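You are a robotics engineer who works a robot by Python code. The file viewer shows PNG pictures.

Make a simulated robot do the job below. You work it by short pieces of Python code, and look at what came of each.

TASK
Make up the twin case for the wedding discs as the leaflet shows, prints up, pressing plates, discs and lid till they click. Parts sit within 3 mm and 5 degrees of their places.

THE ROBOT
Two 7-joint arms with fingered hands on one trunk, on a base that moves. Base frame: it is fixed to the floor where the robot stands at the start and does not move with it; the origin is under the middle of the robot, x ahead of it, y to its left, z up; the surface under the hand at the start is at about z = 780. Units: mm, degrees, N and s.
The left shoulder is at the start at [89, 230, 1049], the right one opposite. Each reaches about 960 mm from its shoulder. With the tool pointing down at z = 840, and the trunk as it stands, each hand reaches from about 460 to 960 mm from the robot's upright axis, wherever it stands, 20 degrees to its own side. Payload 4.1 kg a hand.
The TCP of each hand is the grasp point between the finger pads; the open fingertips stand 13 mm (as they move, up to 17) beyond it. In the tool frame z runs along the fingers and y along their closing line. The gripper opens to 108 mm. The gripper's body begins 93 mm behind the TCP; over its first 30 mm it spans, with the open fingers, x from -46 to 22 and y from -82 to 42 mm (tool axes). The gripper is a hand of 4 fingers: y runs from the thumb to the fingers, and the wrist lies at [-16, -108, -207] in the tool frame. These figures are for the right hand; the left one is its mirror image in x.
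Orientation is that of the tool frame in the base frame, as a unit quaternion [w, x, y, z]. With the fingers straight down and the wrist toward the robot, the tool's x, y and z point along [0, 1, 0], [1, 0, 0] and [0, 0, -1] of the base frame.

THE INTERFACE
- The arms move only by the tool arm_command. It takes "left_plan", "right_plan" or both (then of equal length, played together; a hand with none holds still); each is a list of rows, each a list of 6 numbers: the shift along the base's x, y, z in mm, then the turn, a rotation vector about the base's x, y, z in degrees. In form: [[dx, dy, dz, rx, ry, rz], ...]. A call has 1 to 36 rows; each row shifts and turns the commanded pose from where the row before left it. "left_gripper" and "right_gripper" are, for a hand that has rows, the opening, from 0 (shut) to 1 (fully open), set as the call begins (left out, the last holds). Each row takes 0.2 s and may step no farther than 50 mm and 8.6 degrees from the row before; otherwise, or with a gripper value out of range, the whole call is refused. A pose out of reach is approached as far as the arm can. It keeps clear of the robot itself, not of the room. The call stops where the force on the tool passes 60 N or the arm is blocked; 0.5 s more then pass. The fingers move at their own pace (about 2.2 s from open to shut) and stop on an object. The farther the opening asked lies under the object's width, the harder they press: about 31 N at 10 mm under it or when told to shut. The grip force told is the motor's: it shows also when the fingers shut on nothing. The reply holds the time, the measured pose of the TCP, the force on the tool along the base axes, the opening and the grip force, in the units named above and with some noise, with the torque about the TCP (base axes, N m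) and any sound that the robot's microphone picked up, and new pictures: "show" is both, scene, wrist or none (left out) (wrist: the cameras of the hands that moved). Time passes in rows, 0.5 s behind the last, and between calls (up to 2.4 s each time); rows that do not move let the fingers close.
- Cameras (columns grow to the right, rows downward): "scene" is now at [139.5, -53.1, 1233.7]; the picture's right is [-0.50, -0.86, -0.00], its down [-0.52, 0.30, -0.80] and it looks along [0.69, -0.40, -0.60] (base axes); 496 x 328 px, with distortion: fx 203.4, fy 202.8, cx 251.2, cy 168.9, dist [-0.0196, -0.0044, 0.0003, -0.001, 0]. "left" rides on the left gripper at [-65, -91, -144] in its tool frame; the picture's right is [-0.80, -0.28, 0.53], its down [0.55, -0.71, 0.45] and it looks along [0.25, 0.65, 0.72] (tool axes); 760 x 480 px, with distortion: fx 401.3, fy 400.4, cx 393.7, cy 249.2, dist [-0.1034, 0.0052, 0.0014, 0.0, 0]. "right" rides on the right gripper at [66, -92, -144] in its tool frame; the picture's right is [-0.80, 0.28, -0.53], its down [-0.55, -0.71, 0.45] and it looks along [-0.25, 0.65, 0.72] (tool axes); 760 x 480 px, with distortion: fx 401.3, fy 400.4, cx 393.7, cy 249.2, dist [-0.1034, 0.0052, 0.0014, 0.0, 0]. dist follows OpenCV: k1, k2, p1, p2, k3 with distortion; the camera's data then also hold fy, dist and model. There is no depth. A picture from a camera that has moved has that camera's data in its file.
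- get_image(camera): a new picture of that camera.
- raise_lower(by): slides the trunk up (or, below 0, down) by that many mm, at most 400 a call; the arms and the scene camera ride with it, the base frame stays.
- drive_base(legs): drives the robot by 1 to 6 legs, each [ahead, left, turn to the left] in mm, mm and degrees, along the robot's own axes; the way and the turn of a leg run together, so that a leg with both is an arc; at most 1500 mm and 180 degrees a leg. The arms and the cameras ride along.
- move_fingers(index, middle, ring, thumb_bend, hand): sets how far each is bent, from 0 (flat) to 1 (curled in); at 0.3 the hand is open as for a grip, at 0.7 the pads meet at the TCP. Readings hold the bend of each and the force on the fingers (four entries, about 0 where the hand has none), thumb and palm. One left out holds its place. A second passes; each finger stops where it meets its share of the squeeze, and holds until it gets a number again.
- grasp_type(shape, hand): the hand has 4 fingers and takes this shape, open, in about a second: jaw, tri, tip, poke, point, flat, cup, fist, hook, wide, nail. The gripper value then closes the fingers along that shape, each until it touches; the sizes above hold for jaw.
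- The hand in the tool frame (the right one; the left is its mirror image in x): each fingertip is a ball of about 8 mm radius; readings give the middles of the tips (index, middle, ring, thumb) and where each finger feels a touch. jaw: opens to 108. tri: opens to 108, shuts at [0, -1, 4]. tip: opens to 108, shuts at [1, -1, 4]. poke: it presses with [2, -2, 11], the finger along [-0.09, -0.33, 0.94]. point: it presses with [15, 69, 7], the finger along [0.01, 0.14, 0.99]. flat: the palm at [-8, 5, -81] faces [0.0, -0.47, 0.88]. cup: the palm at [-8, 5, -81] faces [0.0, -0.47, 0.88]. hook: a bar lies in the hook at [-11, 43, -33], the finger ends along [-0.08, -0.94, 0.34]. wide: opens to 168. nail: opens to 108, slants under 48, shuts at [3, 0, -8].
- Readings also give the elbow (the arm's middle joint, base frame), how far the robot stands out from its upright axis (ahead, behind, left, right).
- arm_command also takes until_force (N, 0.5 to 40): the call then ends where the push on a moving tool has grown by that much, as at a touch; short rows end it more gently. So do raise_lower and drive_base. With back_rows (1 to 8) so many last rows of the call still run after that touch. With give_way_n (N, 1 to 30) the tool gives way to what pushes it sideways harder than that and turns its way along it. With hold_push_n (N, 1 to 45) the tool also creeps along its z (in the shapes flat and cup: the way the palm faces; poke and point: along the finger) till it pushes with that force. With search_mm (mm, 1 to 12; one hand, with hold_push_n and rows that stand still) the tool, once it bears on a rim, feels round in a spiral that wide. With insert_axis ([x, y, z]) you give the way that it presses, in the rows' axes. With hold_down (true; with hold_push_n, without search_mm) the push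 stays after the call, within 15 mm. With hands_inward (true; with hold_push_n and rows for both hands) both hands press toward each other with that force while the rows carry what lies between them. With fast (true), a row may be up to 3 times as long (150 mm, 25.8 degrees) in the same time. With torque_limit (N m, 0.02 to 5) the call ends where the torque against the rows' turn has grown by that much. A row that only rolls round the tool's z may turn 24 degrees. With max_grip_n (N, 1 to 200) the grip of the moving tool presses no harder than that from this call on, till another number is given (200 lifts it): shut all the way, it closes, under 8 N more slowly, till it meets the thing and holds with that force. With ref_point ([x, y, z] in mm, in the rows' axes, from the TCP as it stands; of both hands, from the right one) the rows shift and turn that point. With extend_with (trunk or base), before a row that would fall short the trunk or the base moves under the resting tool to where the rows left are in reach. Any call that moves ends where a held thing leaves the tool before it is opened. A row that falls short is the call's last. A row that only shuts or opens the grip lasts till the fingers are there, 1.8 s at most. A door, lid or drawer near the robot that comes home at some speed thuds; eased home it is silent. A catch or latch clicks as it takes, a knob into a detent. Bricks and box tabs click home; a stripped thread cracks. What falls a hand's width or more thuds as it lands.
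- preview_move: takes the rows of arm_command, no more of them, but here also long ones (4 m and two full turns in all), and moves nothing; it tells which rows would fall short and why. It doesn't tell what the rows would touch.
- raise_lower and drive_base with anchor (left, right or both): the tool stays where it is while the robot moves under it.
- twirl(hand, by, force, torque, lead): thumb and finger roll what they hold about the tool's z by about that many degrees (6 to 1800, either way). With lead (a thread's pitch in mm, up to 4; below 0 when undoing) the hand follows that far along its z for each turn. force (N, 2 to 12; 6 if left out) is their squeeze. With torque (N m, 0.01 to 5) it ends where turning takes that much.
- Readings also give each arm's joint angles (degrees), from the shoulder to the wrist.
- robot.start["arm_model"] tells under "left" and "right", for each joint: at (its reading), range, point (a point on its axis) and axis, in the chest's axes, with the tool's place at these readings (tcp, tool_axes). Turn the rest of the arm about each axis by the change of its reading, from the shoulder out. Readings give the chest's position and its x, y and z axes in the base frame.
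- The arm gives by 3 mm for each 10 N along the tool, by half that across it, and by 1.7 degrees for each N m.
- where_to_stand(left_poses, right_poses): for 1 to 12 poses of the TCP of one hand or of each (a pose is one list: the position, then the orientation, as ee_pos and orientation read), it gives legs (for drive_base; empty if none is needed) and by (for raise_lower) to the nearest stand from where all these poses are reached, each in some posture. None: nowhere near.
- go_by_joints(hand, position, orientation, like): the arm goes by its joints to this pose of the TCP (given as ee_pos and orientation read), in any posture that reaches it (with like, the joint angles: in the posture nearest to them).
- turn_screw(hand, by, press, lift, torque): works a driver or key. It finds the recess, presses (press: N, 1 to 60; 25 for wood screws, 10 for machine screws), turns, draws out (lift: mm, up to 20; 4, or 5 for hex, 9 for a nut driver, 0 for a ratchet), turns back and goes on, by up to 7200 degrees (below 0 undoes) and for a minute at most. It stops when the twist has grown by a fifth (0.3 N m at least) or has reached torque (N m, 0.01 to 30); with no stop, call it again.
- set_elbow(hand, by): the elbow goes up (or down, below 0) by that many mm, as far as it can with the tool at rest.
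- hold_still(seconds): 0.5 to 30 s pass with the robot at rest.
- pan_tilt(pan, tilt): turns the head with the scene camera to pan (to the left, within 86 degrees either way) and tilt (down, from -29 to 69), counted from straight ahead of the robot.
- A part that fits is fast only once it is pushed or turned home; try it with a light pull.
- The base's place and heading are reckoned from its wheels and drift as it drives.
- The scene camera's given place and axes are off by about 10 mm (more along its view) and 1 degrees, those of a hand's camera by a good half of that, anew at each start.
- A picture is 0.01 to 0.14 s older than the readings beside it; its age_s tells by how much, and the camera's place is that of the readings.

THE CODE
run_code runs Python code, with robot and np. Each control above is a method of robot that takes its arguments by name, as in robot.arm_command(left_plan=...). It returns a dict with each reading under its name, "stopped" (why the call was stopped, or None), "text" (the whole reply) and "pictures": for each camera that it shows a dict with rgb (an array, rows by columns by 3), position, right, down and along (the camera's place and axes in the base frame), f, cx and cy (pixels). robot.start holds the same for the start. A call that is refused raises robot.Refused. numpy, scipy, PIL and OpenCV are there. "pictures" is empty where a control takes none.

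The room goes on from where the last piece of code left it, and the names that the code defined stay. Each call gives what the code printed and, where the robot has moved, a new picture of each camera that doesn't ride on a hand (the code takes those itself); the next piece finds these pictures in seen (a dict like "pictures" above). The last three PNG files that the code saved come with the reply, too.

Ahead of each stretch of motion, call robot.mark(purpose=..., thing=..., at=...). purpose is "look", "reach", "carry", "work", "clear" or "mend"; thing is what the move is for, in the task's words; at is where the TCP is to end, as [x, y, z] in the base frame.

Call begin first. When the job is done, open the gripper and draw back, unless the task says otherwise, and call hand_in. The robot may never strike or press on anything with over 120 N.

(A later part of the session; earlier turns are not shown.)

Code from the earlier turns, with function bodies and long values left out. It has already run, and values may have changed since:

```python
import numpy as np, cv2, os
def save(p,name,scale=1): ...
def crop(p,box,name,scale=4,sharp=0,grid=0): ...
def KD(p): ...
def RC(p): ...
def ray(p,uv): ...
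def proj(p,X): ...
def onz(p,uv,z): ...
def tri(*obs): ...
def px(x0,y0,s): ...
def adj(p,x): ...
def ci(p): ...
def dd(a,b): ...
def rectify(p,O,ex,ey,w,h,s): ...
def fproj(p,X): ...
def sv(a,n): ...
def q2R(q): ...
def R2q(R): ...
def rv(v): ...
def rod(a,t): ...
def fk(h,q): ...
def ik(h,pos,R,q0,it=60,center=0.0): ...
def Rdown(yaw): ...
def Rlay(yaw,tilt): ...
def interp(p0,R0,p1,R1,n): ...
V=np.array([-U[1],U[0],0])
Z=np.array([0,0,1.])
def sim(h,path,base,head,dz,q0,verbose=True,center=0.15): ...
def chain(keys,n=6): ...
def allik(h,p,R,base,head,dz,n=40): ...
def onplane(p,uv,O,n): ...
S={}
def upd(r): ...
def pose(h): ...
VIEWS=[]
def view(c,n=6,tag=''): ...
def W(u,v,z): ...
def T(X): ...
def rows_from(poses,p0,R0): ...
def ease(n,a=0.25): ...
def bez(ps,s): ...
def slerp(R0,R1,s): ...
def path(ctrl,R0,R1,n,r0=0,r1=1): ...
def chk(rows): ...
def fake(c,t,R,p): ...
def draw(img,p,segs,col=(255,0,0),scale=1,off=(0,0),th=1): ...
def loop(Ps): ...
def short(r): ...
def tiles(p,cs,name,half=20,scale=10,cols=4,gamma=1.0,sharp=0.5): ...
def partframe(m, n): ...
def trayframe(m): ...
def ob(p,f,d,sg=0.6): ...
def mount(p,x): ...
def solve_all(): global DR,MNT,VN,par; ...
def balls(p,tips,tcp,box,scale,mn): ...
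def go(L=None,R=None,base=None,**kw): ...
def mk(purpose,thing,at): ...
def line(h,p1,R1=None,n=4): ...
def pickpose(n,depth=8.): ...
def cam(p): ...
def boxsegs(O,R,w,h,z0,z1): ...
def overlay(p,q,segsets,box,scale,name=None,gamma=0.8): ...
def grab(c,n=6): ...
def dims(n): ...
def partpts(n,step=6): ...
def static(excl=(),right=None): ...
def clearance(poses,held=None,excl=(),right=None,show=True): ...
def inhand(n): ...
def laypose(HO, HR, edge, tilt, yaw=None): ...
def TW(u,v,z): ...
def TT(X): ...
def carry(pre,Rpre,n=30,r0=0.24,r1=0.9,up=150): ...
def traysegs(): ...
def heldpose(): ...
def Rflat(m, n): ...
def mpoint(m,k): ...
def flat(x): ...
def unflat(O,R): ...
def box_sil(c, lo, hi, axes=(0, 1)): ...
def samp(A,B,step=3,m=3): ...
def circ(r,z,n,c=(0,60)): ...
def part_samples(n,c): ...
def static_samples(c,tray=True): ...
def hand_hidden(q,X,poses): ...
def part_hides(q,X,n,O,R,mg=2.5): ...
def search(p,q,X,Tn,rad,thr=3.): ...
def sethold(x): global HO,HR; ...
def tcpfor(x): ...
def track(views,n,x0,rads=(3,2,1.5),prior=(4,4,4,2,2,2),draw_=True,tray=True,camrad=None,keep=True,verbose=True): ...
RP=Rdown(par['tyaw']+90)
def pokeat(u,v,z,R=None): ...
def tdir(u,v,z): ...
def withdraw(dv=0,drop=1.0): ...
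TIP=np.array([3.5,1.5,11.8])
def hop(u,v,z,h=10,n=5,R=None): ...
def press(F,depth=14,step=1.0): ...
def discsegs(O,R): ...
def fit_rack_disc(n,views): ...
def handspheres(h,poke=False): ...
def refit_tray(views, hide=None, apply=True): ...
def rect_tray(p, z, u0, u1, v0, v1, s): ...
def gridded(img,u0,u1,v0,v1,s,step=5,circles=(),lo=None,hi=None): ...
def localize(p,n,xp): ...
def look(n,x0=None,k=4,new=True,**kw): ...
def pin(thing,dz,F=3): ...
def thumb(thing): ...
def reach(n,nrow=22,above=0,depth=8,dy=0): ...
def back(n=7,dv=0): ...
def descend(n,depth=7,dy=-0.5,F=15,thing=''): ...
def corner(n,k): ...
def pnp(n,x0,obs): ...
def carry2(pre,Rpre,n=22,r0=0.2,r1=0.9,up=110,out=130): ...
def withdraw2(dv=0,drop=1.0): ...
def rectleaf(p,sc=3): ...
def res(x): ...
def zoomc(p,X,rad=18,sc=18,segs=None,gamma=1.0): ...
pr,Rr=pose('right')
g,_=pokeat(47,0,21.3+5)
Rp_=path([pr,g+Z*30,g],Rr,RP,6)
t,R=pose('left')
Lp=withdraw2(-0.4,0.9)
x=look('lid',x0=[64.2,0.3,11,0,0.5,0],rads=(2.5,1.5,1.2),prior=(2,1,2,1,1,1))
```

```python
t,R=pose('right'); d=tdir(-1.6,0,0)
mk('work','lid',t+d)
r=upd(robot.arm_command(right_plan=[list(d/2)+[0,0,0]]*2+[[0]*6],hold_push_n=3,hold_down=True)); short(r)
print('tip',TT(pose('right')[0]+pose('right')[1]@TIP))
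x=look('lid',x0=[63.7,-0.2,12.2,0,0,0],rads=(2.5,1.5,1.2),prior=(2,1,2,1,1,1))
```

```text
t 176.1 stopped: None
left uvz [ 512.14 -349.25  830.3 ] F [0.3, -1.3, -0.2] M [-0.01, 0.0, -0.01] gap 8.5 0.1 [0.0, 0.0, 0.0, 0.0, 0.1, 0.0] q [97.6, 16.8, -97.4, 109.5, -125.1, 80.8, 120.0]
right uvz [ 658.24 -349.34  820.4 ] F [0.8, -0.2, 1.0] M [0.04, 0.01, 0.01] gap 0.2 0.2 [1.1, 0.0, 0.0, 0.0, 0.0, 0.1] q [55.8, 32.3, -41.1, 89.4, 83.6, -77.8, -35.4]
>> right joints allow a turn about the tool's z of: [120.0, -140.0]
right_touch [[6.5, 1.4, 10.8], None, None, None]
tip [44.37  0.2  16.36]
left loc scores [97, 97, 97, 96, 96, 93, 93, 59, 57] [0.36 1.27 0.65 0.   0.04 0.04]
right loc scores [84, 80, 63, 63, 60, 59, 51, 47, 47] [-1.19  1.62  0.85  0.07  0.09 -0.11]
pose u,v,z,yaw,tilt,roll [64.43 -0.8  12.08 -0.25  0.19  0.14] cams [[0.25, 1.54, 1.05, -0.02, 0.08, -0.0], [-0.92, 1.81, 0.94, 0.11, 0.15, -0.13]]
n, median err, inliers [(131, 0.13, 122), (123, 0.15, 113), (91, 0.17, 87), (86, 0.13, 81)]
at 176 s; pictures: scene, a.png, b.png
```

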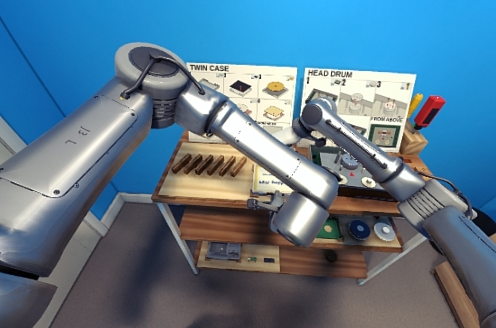

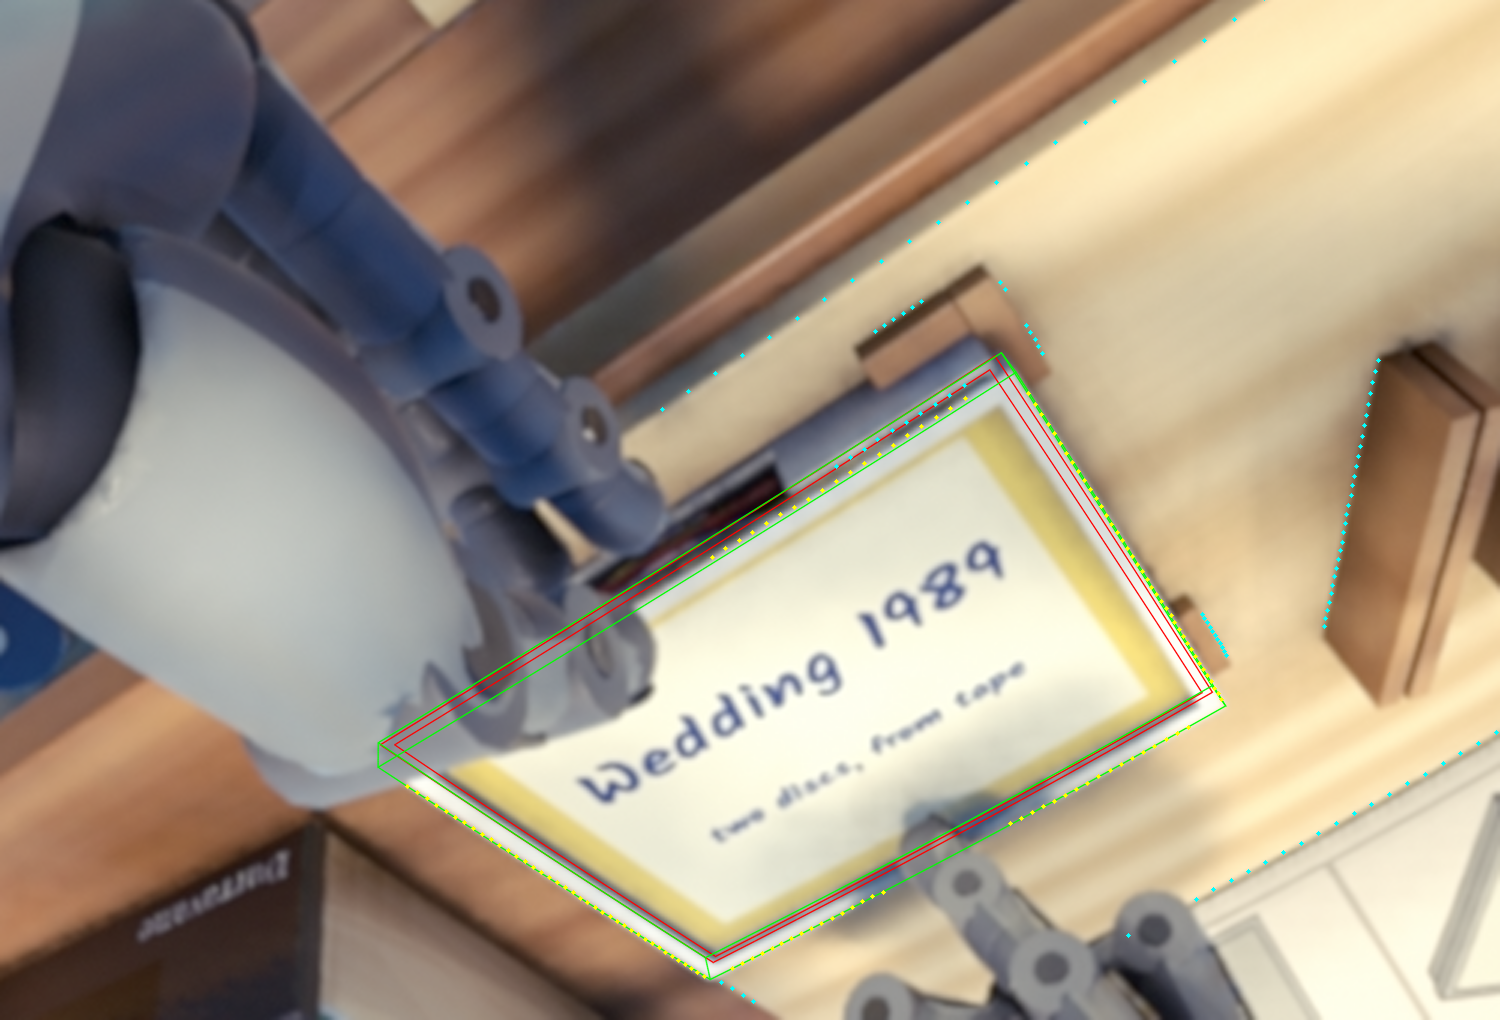

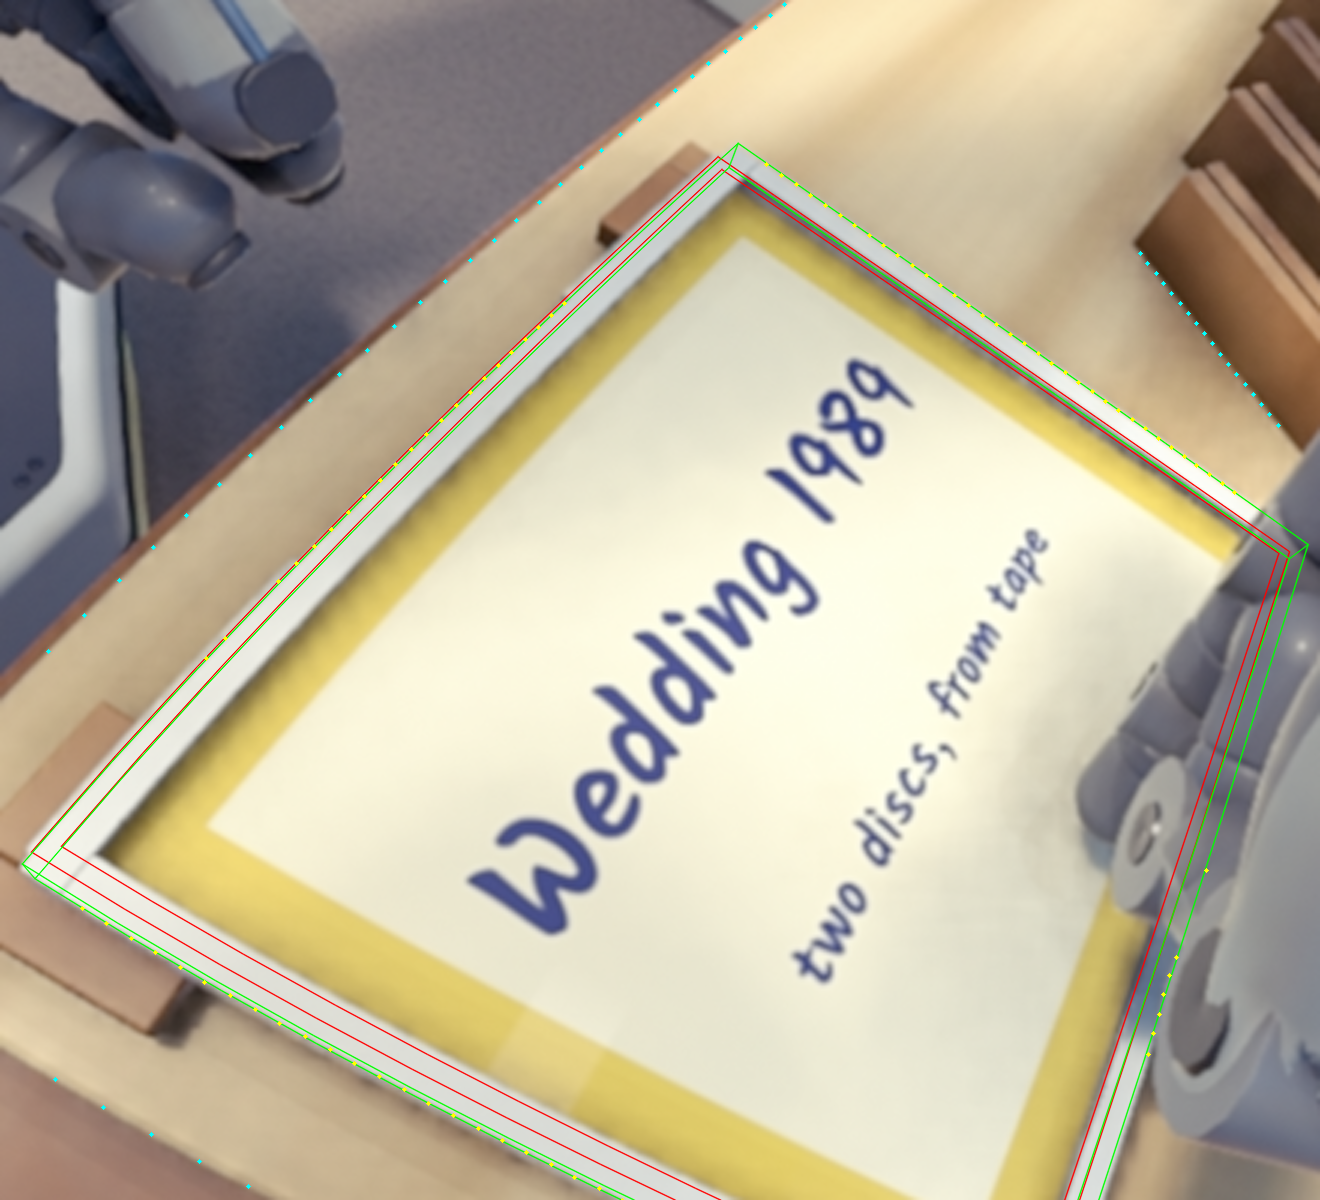

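```python
Hp=hop(0,0,18.3+4,h=8,n=5)
mk('reach','lid',Hp[-1][0])
r=go(R=Hp)
print('tip',TT(pose('right')[0]+pose('right')[1]@TIP))
mk('work','lid',pokeat(0,0,14)[0])
r=press(20,18)
print(r['text'])
```

```text
t 177.6 stopped: None
left uvz [ 512.28 -349.    830.5 ] F [-0.1, 0.0, 0.5] M [0.03, -0.01, 0.0] gap 8.5 0.0 [0.1, 0.0, 0.0, 0.0, 0.1, 0.0] q [97.6, 16.9, -97.4, 109.5, -125.1, 80.7, 120.0]
right uvz [ 614.01 -350.01  825.7 ] F [-0.1, -0.3, -1.1] M [0.01, 0.04, 0.0] gap 0.2 0.0 [0.0, 0.0, 0.1, 0.0, 0.0, 0.0] q [52.0, 35.4, -40.9, 101.0, 81.8, -77.9, -28.6]
>> right joints allow a turn about the tool's z of: [60.0, -160.0]
>> heard: snap
tip [ 0.2  -0.3  21.63]
t 181.7 stopped: stopped in row 18 (right hand): the force on the tool changed by as much as was asked; the commanded pose now lies on the row's line, as far along as the tool got
left uvz [ 511.98 -349.4   830.8 ] F [-1.3, -0.2, 0.9] M [0.01, 0.02, 0.05] gap 8.5 0.1 [0.1, 0.0, 0.0, 0.0, 0.0, 0.1] q [97.6, 16.9, -97.4, 109.5, -125.0, 80.7, 120.0]
right uvz [ 614.54 -348.52  821.9 ] F [0.6, -3.0, 5.1] M [0.02, -0.02, -0.01] gap 0.2 0.0 [5.6, 0.1, 0.1, 0.0, 0.0, 0.0] q [51.8, 35.2, -41.1, 100.7, 81.5, -77.6, -28.9]
>> right joints allow a turn about the tool's z of: [60.0, -160.0]
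>> stopped in row 18 (right hand): the force on the tool changed by as much as was asked; the commanded pose now lies on the row's line, as far along as the tool got
right_touch [[5.3, 6.9, 12.5], None, None, None]
tip [ 0.76  1.21 17.83] [2.3, 3.3, 3.9]
clock: 181.7
left_ee_pos: [404.1, -470.0, 830.8]
left_orientation: [0.365, -0.485, 0.644, -0.467]
left_ft_force: [-1.3, -0.2, 0.9]
left_wrist_torque: [0.01, 0.02, 0.05]
left_finger_gap: 8.5
left_finger_force: 0.1
left_shape: fingers
left_bend: [0.69, 0.71, 1.0, 0.63]
left_finger forces: [0.1, 0.0, 0.0, 0.0, 0.0, 0.1]
left_fingertips: [[-10.4, 3.5, 4.9], [8.6, 3.7, 4.9], [26.6, -4.7, -71.0], [1.0, -18.3, 2.6]]
left_joint angles: [97.6, 16.9, -97.4, 109.5, -125.0, 80.7, 120.0]
left_elbow: [415.1, -225.4, 1170.8]
right_ee_pos: [503.4, -495.7, 821.9]
right_orientation: [0.002, 0.128, 0.992, 0.0]
right_ft_force: [0.6, -3.0, 5.1]
right_wrist_torque: [0.02, -0.02, -0.01]
right_finger_gap: 0.2
right_finger_force: 0.0
right_shape: poke
right_bend: [0.71, 0.93, 0.95, 1.0]
right_finger forces: [5.6, 0.1, 0.1, 0.0, 0.0, 0.0]
right_fingertips: [[2.3, 3.3, 3.9], [-10.2, -3.8, -51.4], [-26.7, -8.0, -59.9], [6.3, -3.3, -43.6]]
right_touch: [[5.3, 6.9, 12.5], -, -, -]
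right_joint angles: [51.8, 35.2, -41.1, 100.7, 81.5, -77.6, -28.9]
right_elbow: [197.6, -768.9, 950.2]
right joints allow a turn about the tool's z of: [60.0, -160.0]
trunk travel left (down, up): [-622.0, 318.0]
robot x, y, heading: [-87.6, -289.4, -14.3]
stands out: [687.0, 289.0, 305.0, 475.0]
chest position: [-83.0, -291.7, 1113.9]
chest axes: [[0.969, -0.2472, -0.004], [0.2472, 0.969, 0.0014], [0.0035, -0.0023, 1.0]]
head pan, tilt: [3.1, 44.9]
stopped in row 18 (right hand): the force on the tool changed by as much as was asked; the commanded pose now lies on the row's line, as far along as the tool got
at 182 s; pictures: scene
```

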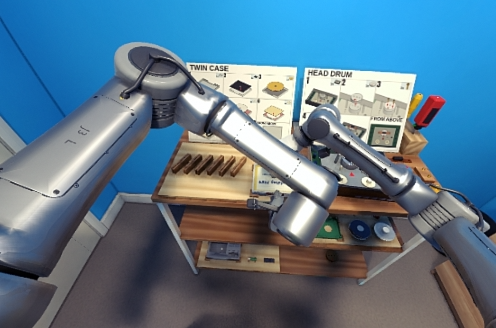

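```python
x=look('lid',x0=[63.7,-0.3,11.2,0,0,0],rads=(2.5,1.5,1.2),prior=(2,1,2,1,1,1))
a,b=VIEWS[-2:]
ims=[]
for p in (VIEWS[-6],VIEWS[-4],a):
    ims.append(zoomc(p,TW(-63,45,12),50,5,gamma=0.8))
sv(np.hstack(ims),'c.png')
```

```text
left loc scores [96, 96, 96, 96, 90, 75, 62, 62, 39] [1.21 1.11 0.07 0.02 0.08 0.03]
right loc scores [80, 80, 74, 71, 71, 65, 27, 20, 19] [ 0.38  1.36  0.75  0.07  0.03 -0.08]
pose u,v,z,yaw,tilt,roll [64.57 -0.28 12.24 -0.09 -0.36  0.13] cams [[1.27, 1.14, 0.17, -0.0, 0.1, 0.02], [0.45, 1.42, 0.79, 0.08, 0.04, -0.08]]
n, median err, inliers [(104, 0.08, 99), (107, 0.14, 102), (81, 0.18, 74), (104, 0.15, 83)]
at 182 s; pictures: a.png, b.png, c.png
```

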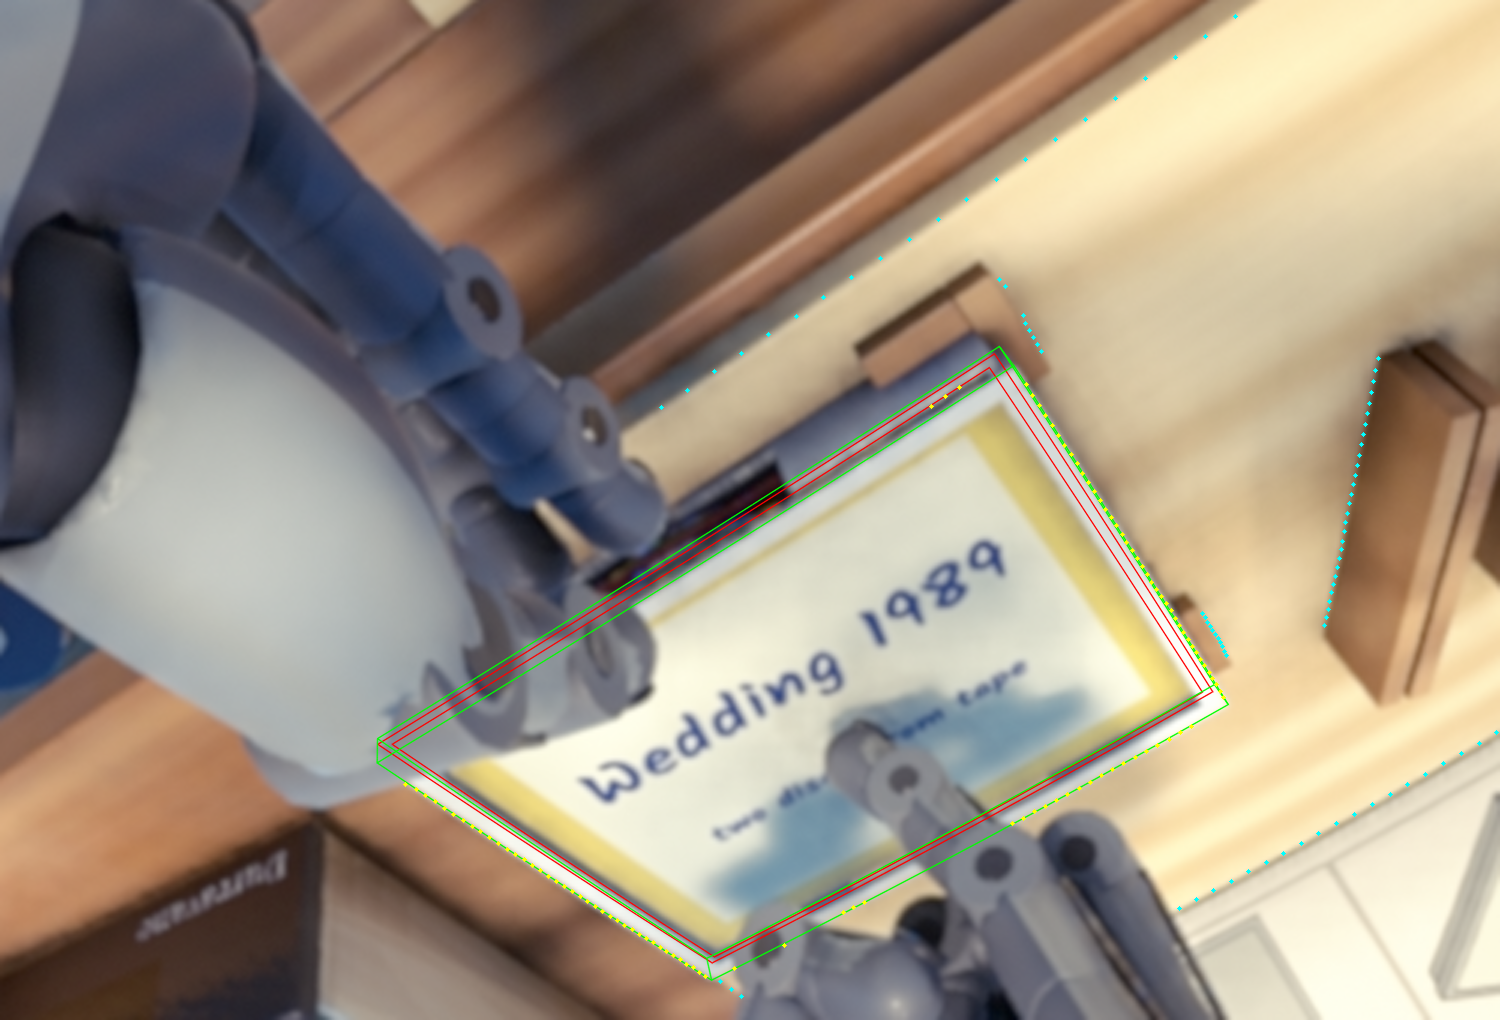

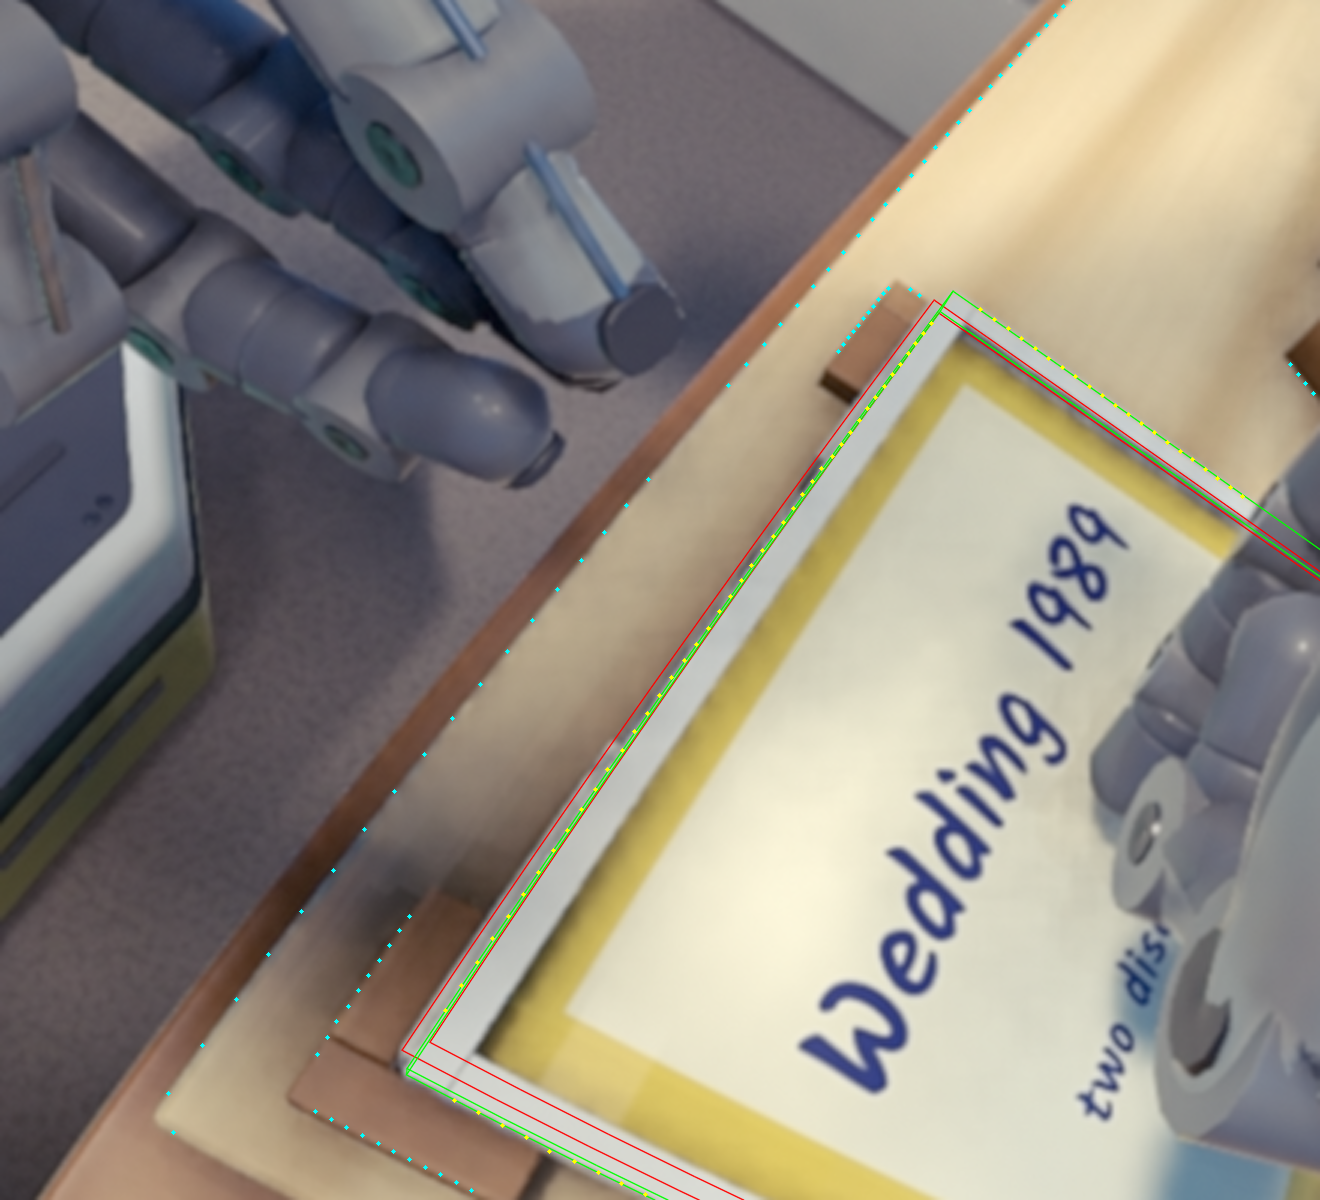

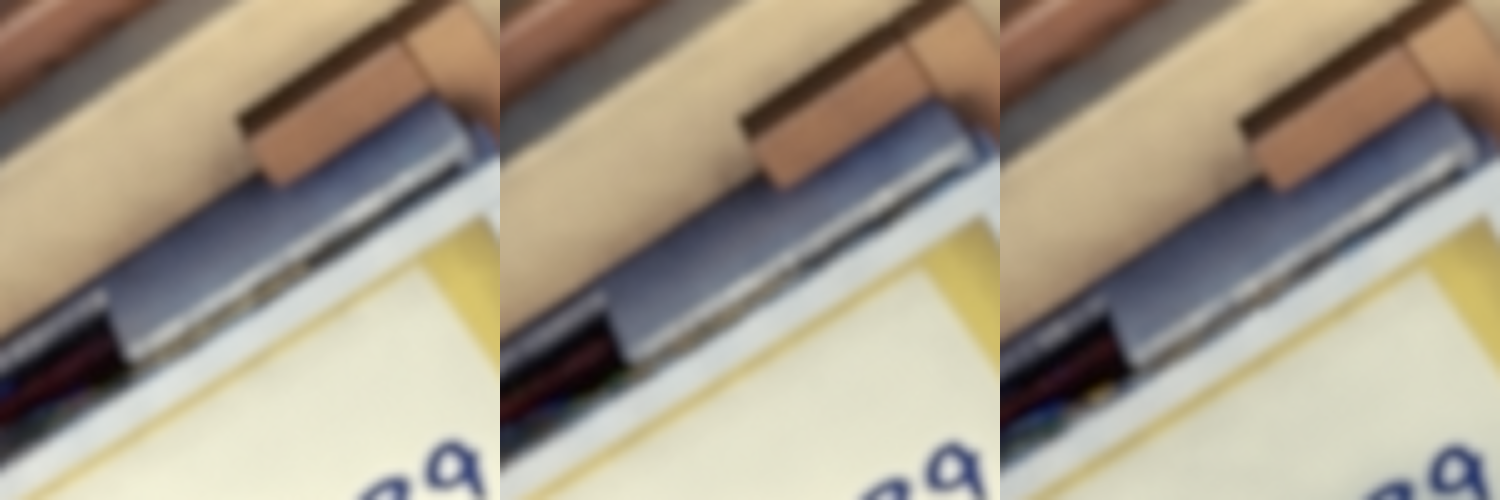

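```python
a2=view('left',16,'lid pressed'); a2['fit']=a['fit']
b2=view('right',16,'lid pressed'); b2['fit']=b['fit']
sv(cv2.resize(np.asarray(a2['rgb']).astype(np.uint8),None,fx=2,fy=2,interpolation=cv2.INTER_CUBIC),'a.png')
# best old view of the finished-case drawing
X=W(815,5,786)+(-V)*215+((W(958,0,1049)-W(812,0,787))/300)*45
best=[]
for i,p in enumerate(VIEWS):
    if p['cam']=='scene': continue
    q=cam(p); d=(X-q['position'])@q['along']
    if d<50: continue
    uv=fproj(q,X)[0]
    if 40<uv[0]<720 and 40<uv[1]<445: best.append((round(np.linalg.norm(X-q['position'])),i,p['cam'],p['tag'],uv.round().tolist()))
print(sorted(best)[:12])
print(TT(a['fit']['position']),TT(b['fit']['position']))
i1=zoomc(a2,TW(-63,60,14),28,13,gamma=0.8); i2=zoomc(b2,TW(-63,-66,14),28,13,gamma=0.8)
sv(np.hstack([i1,i2]),'b.png')
```

```text
[(294, 38, 'left', 'red gripped', [662.0, 163.0]), (302, 53, 'left', 'atwdisc', [609.0, 148.0]), (304, 36, 'left', 'overred', [666.0, 179.0]), (344, 24, 'right', 'black', [634.0, 280.0]), (345, 22, 'right', 'black', [632.0, 284.0]), (347, 20, 'right', 'black', [625.0, 286.0]), (351, 35, 'right', 'ydisc', [636.0, 274.0]), (351, 83, 'right', 'card', [623.0, 289.0]), (351, 85, 'right', 'card', [623.0, 286.0]), (352, 48, 'right', 'red', [623.0, 281.0]), (352, 68, 'right', 'wdisc', [629.0, 282.0]), (353, 33, 'right', 'ydisc', [630.0, 277.0])]
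[-210.78   65.04  176.47] [-54.38 -88.63 172.45]
at 182 s; pictures: a.png, b.png
```

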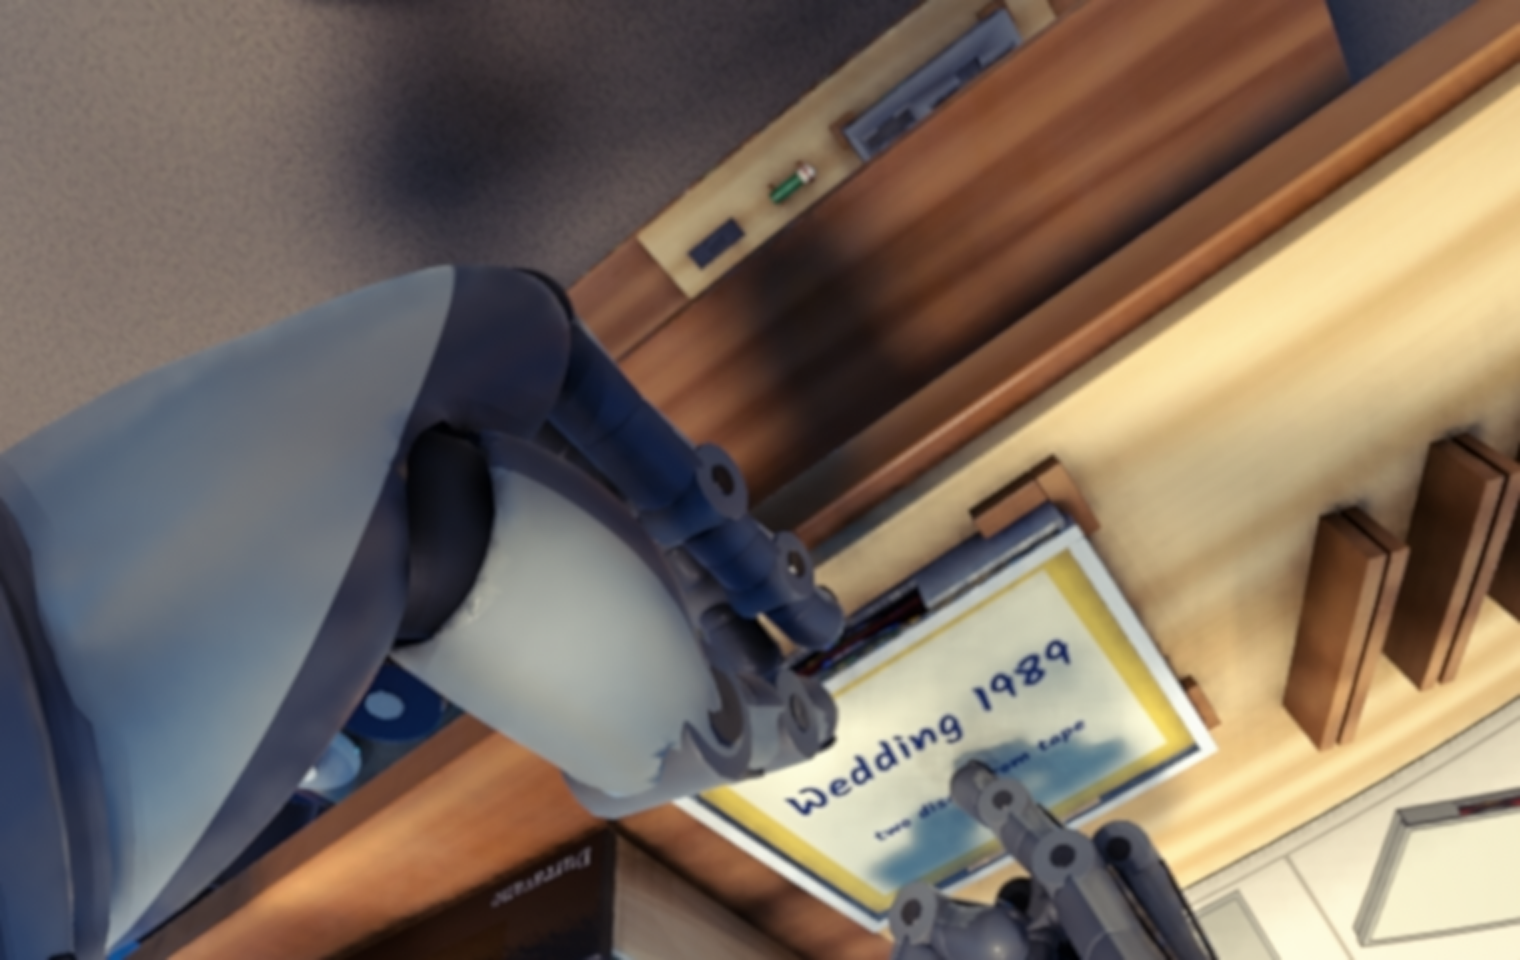

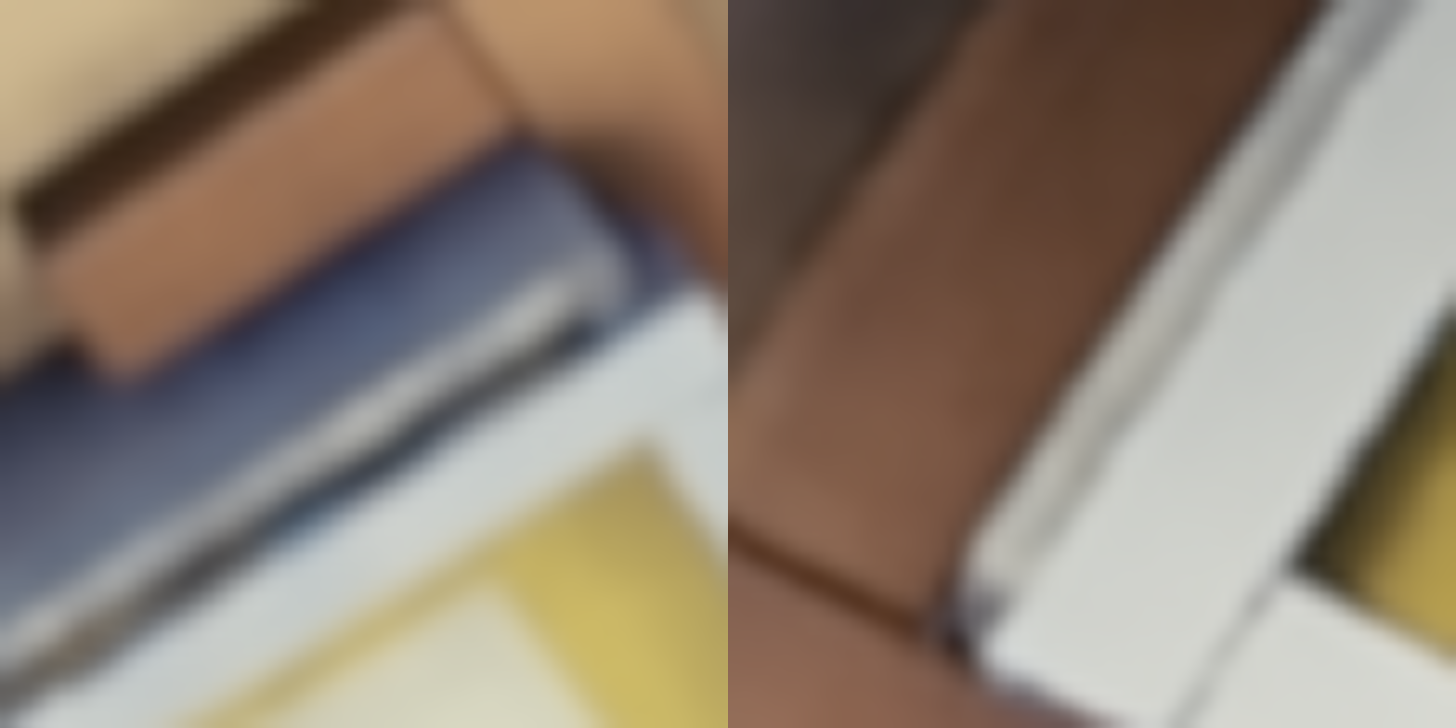

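```python
def rectleaf2(p,a0,a1,b0,b1,sc=6):
    q=cam(p); O=W(815,5,786); e1=-V; up=(W(958,0,1049)-W(812,0,787)); up/=np.linalg.norm(up)
    A,B=np.meshgrid(np.arange(a0,a1,1/sc),np.arange(b1,b0,-1/sc))
    X=O+A[...,None]*e1+B[...,None]*up
    uv=fproj(q,X.reshape(-1,3)).reshape(A.shape+(2,)).astype(np.float32)
    return cv2.remap(np.asarray(p['rgb'],np.float32),uv[...,0],uv[...,1],cv2.INTER_CUBIC).clip(0,255).astype(np.uint8)
sv(np.vstack([rectleaf2(VIEWS[53],140,290,0,75,10),rectleaf2(VIEWS[38],140,290,0,75,10)]),'a.png')
sv(rectleaf2(VIEWS[53],0,150,0,100,10),'b.png')
sv(rectleaf2(a2,140,290,0,75,10),'c.png')
```

```text
at 182 s; pictures: a.png, b.png, c.png
```

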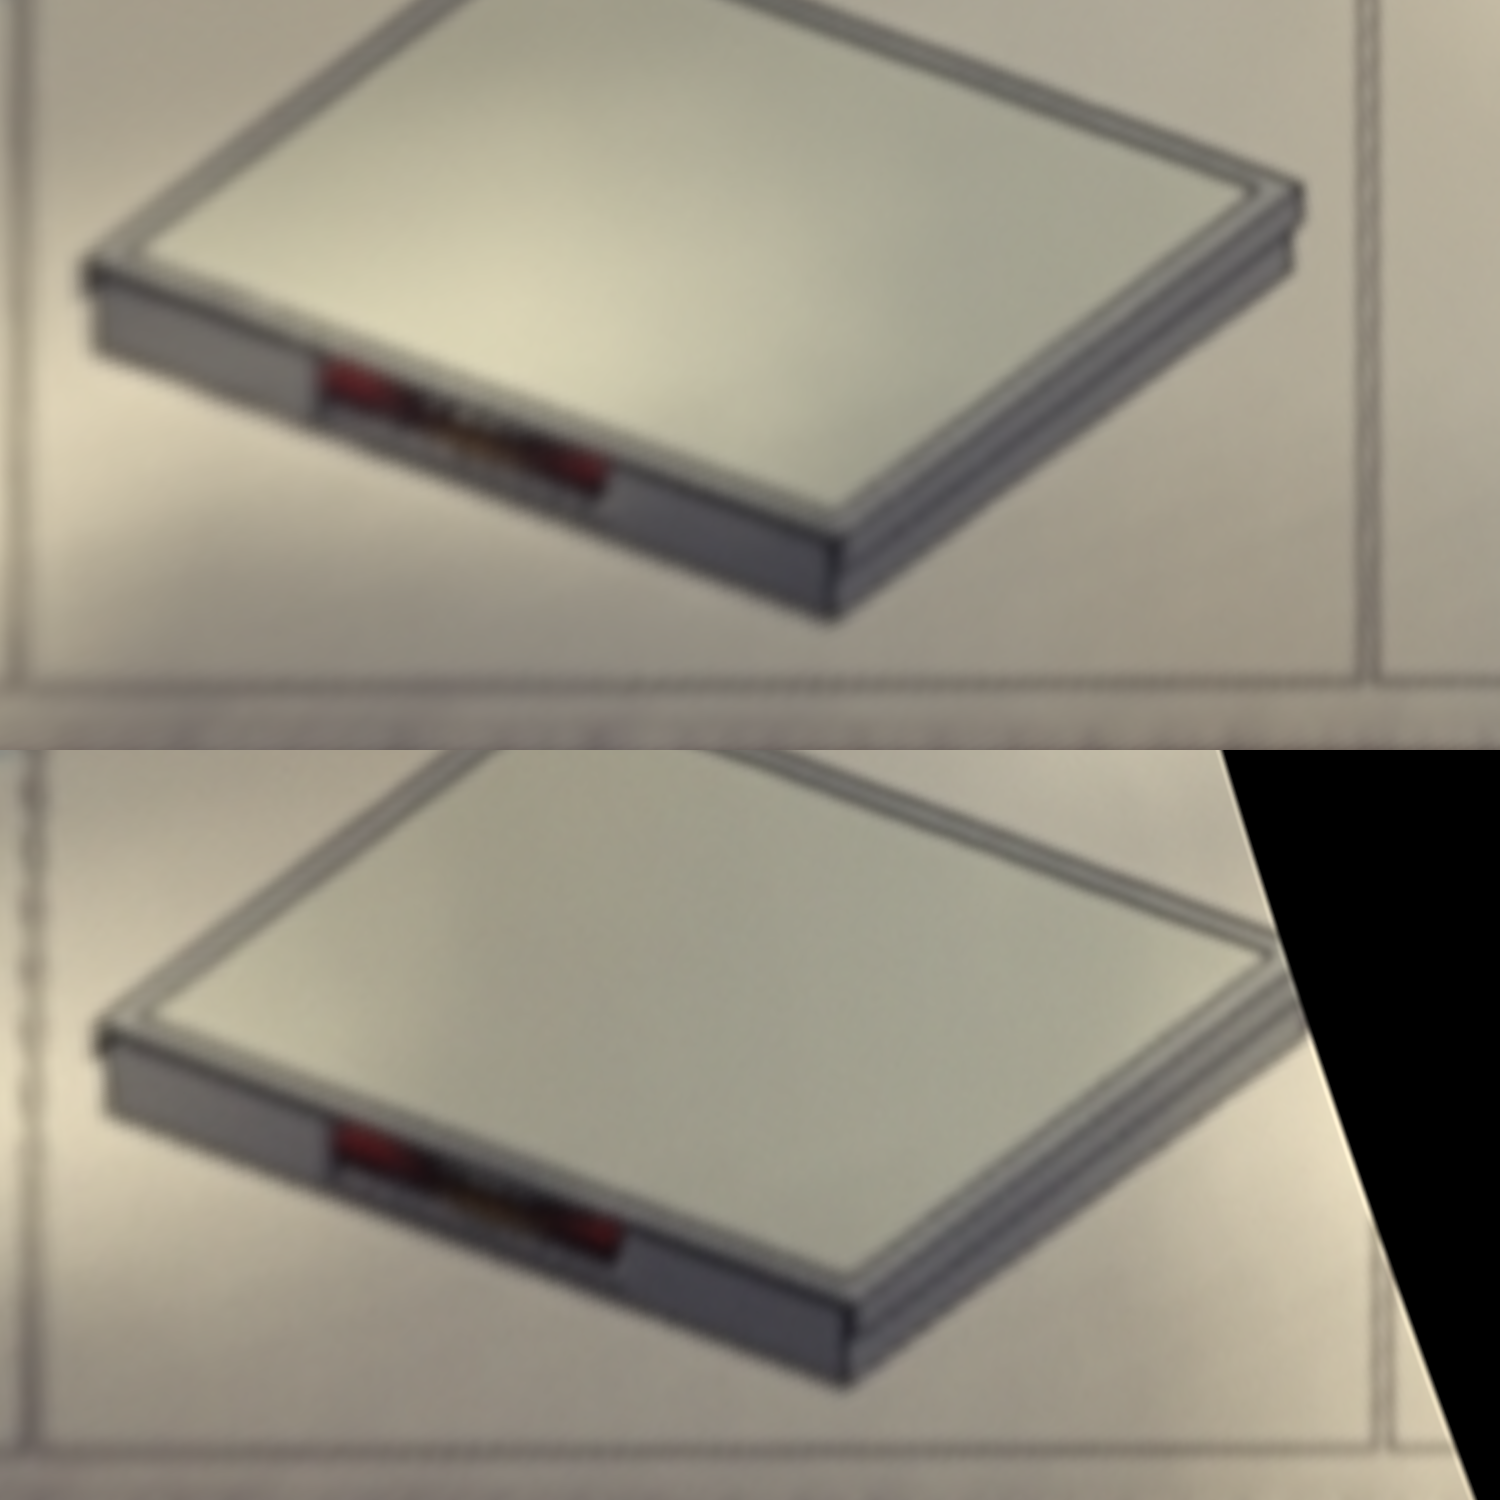

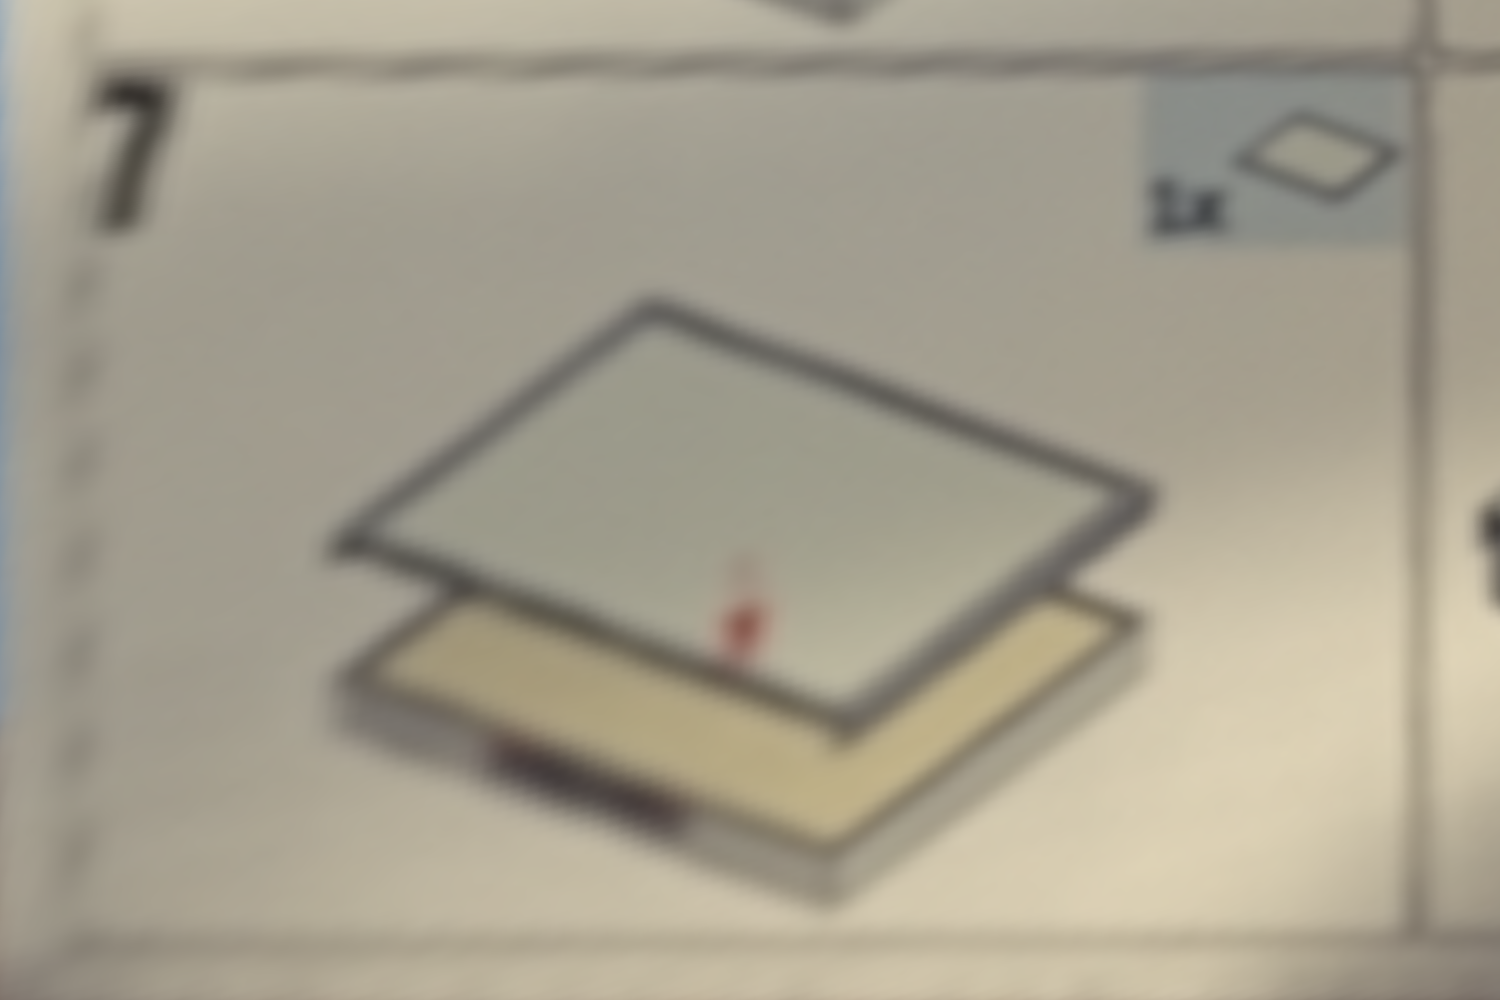

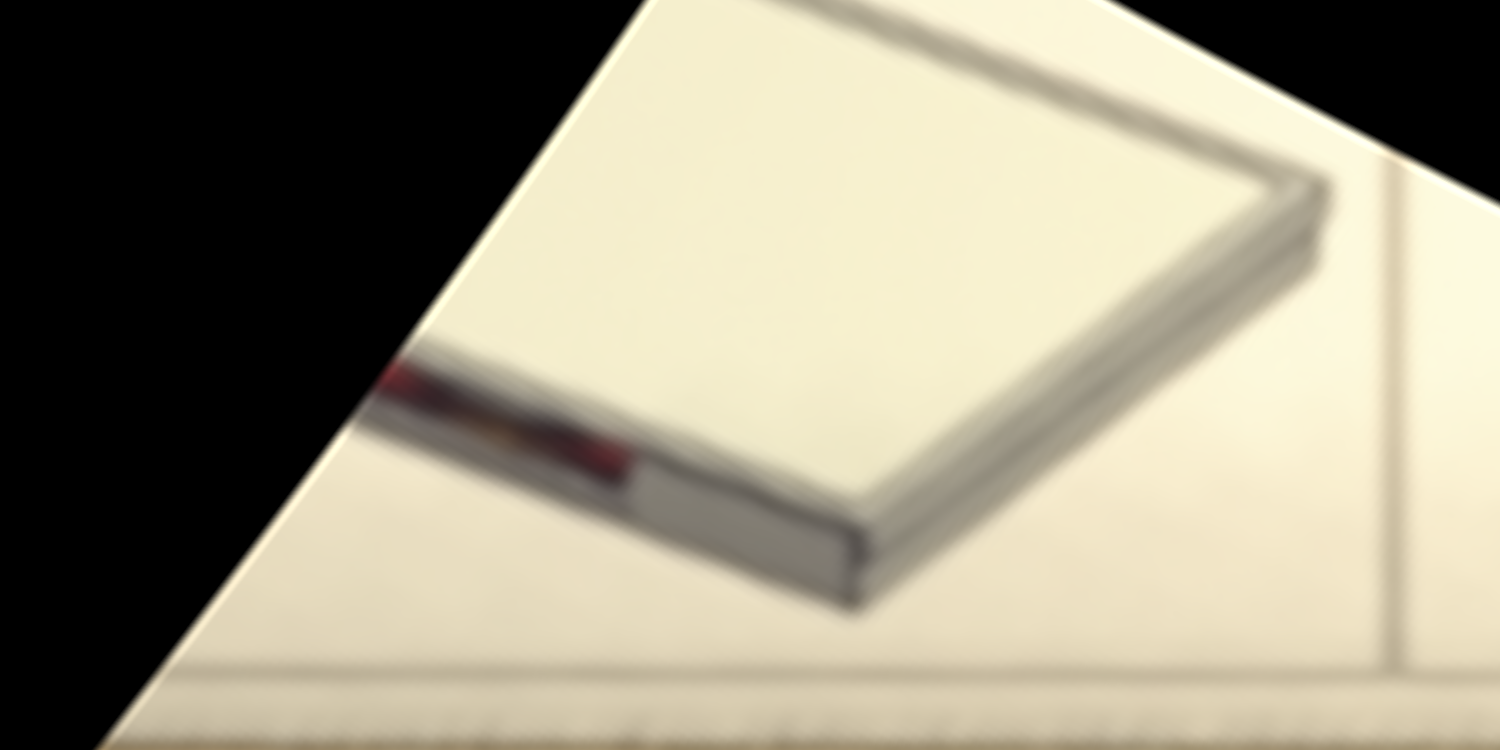

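```python
t,R=pose('right'); print(R.round(2), tdir(1,0,0)); d=tdir(-3.6,0,0)
mk('work','lid',t+d)
r=upd(robot.arm_command(right_plan=[list(d/4)+[0,0,0]]*4+[[0]*6]*2,hold_push_n=4)); short(r)
print('tip',TT(pose('right')[0]+pose('right')[1]@np.array(S['right_fingertips'][0])),S['right_fingertips'][0], 'F uvz',T(np.array(S['right_ft_force'])))
x=look('lid',x0=[63.7,-0.2,11.8,0,0,0],rads=(2.5,1.5,1.2),prior=(2,1,2,1,1,1),k=8)
a,b=VIEWS[-2:]
i1=zoomc(a,TW(-63,60,14),28,13,gamma=0.8); i2=zoomc(b,TW(-63,-66,14),28,13,gamma=0.8)
sv(np.hstack([i1,i2]),'c.png')
```

```text
[[-0.97  0.25  0.  ]
 [ 0.25  0.97 -0.  ]
 [-0.    0.   -1.  ]] [ 0.97 -0.25  0.  ]
t 183.3 stopped: None
left uvz [ 512.07 -348.96  830.7 ] F [0.1, 0.6, -0.6] M [0.03, -0.01, -0.03] gap 8.5 0.1 [0.0, 0.0, 0.0, 0.1, 0.1, 0.1] q [97.6, 16.9, -97.4, 109.5, -125.0, 80.8, 120.0]
right uvz [ 608.25 -349.38  822.1 ] F [1.1, 1.5, 3.9] M [0.05, 0.02, 0.01] gap 0.2 0.0 [3.4, 0.0, 0.0, 0.0, 0.0, 0.1] q [51.3, 35.5, -41.1, 101.9, 81.3, -77.5, -28.2]
>> right joints allow a turn about the tool's z of: [60.0, -160.0]
right_touch [[4.8, 6.7, 13.2], None, None, None]
tip [-3.98  1.38 25.54] [1.9, 2.5, 4.3] F uvz [0.67 1.73 3.9 ]
left loc scores [97, 97, 97, 97, 97, 95, 95, 61, 57] [0.36 1.   0.45 0.02 0.03 0.04]
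right loc scores [80, 79, 78, 78, 77, 77, 28, 27, 27] [-0.97  0.14  0.58  0.01  0.08 -0.08]
pose u,v,z,yaw,tilt,roll [64.4  -0.35 12.23 -0.13  0.11  0.4 ] cams [[0.3, 1.1, 0.78, -0.0, 0.06, 0.03], [-0.85, 0.08, 0.69, 0.03, 0.11, -0.09]]
n, median err, inliers [(115, 0.14, 112), (116, 0.12, 113), (65, 0.14, 61), (98, 0.17, 92)]
at 183 s; pictures: scene, a.png, b.png, c.png
```

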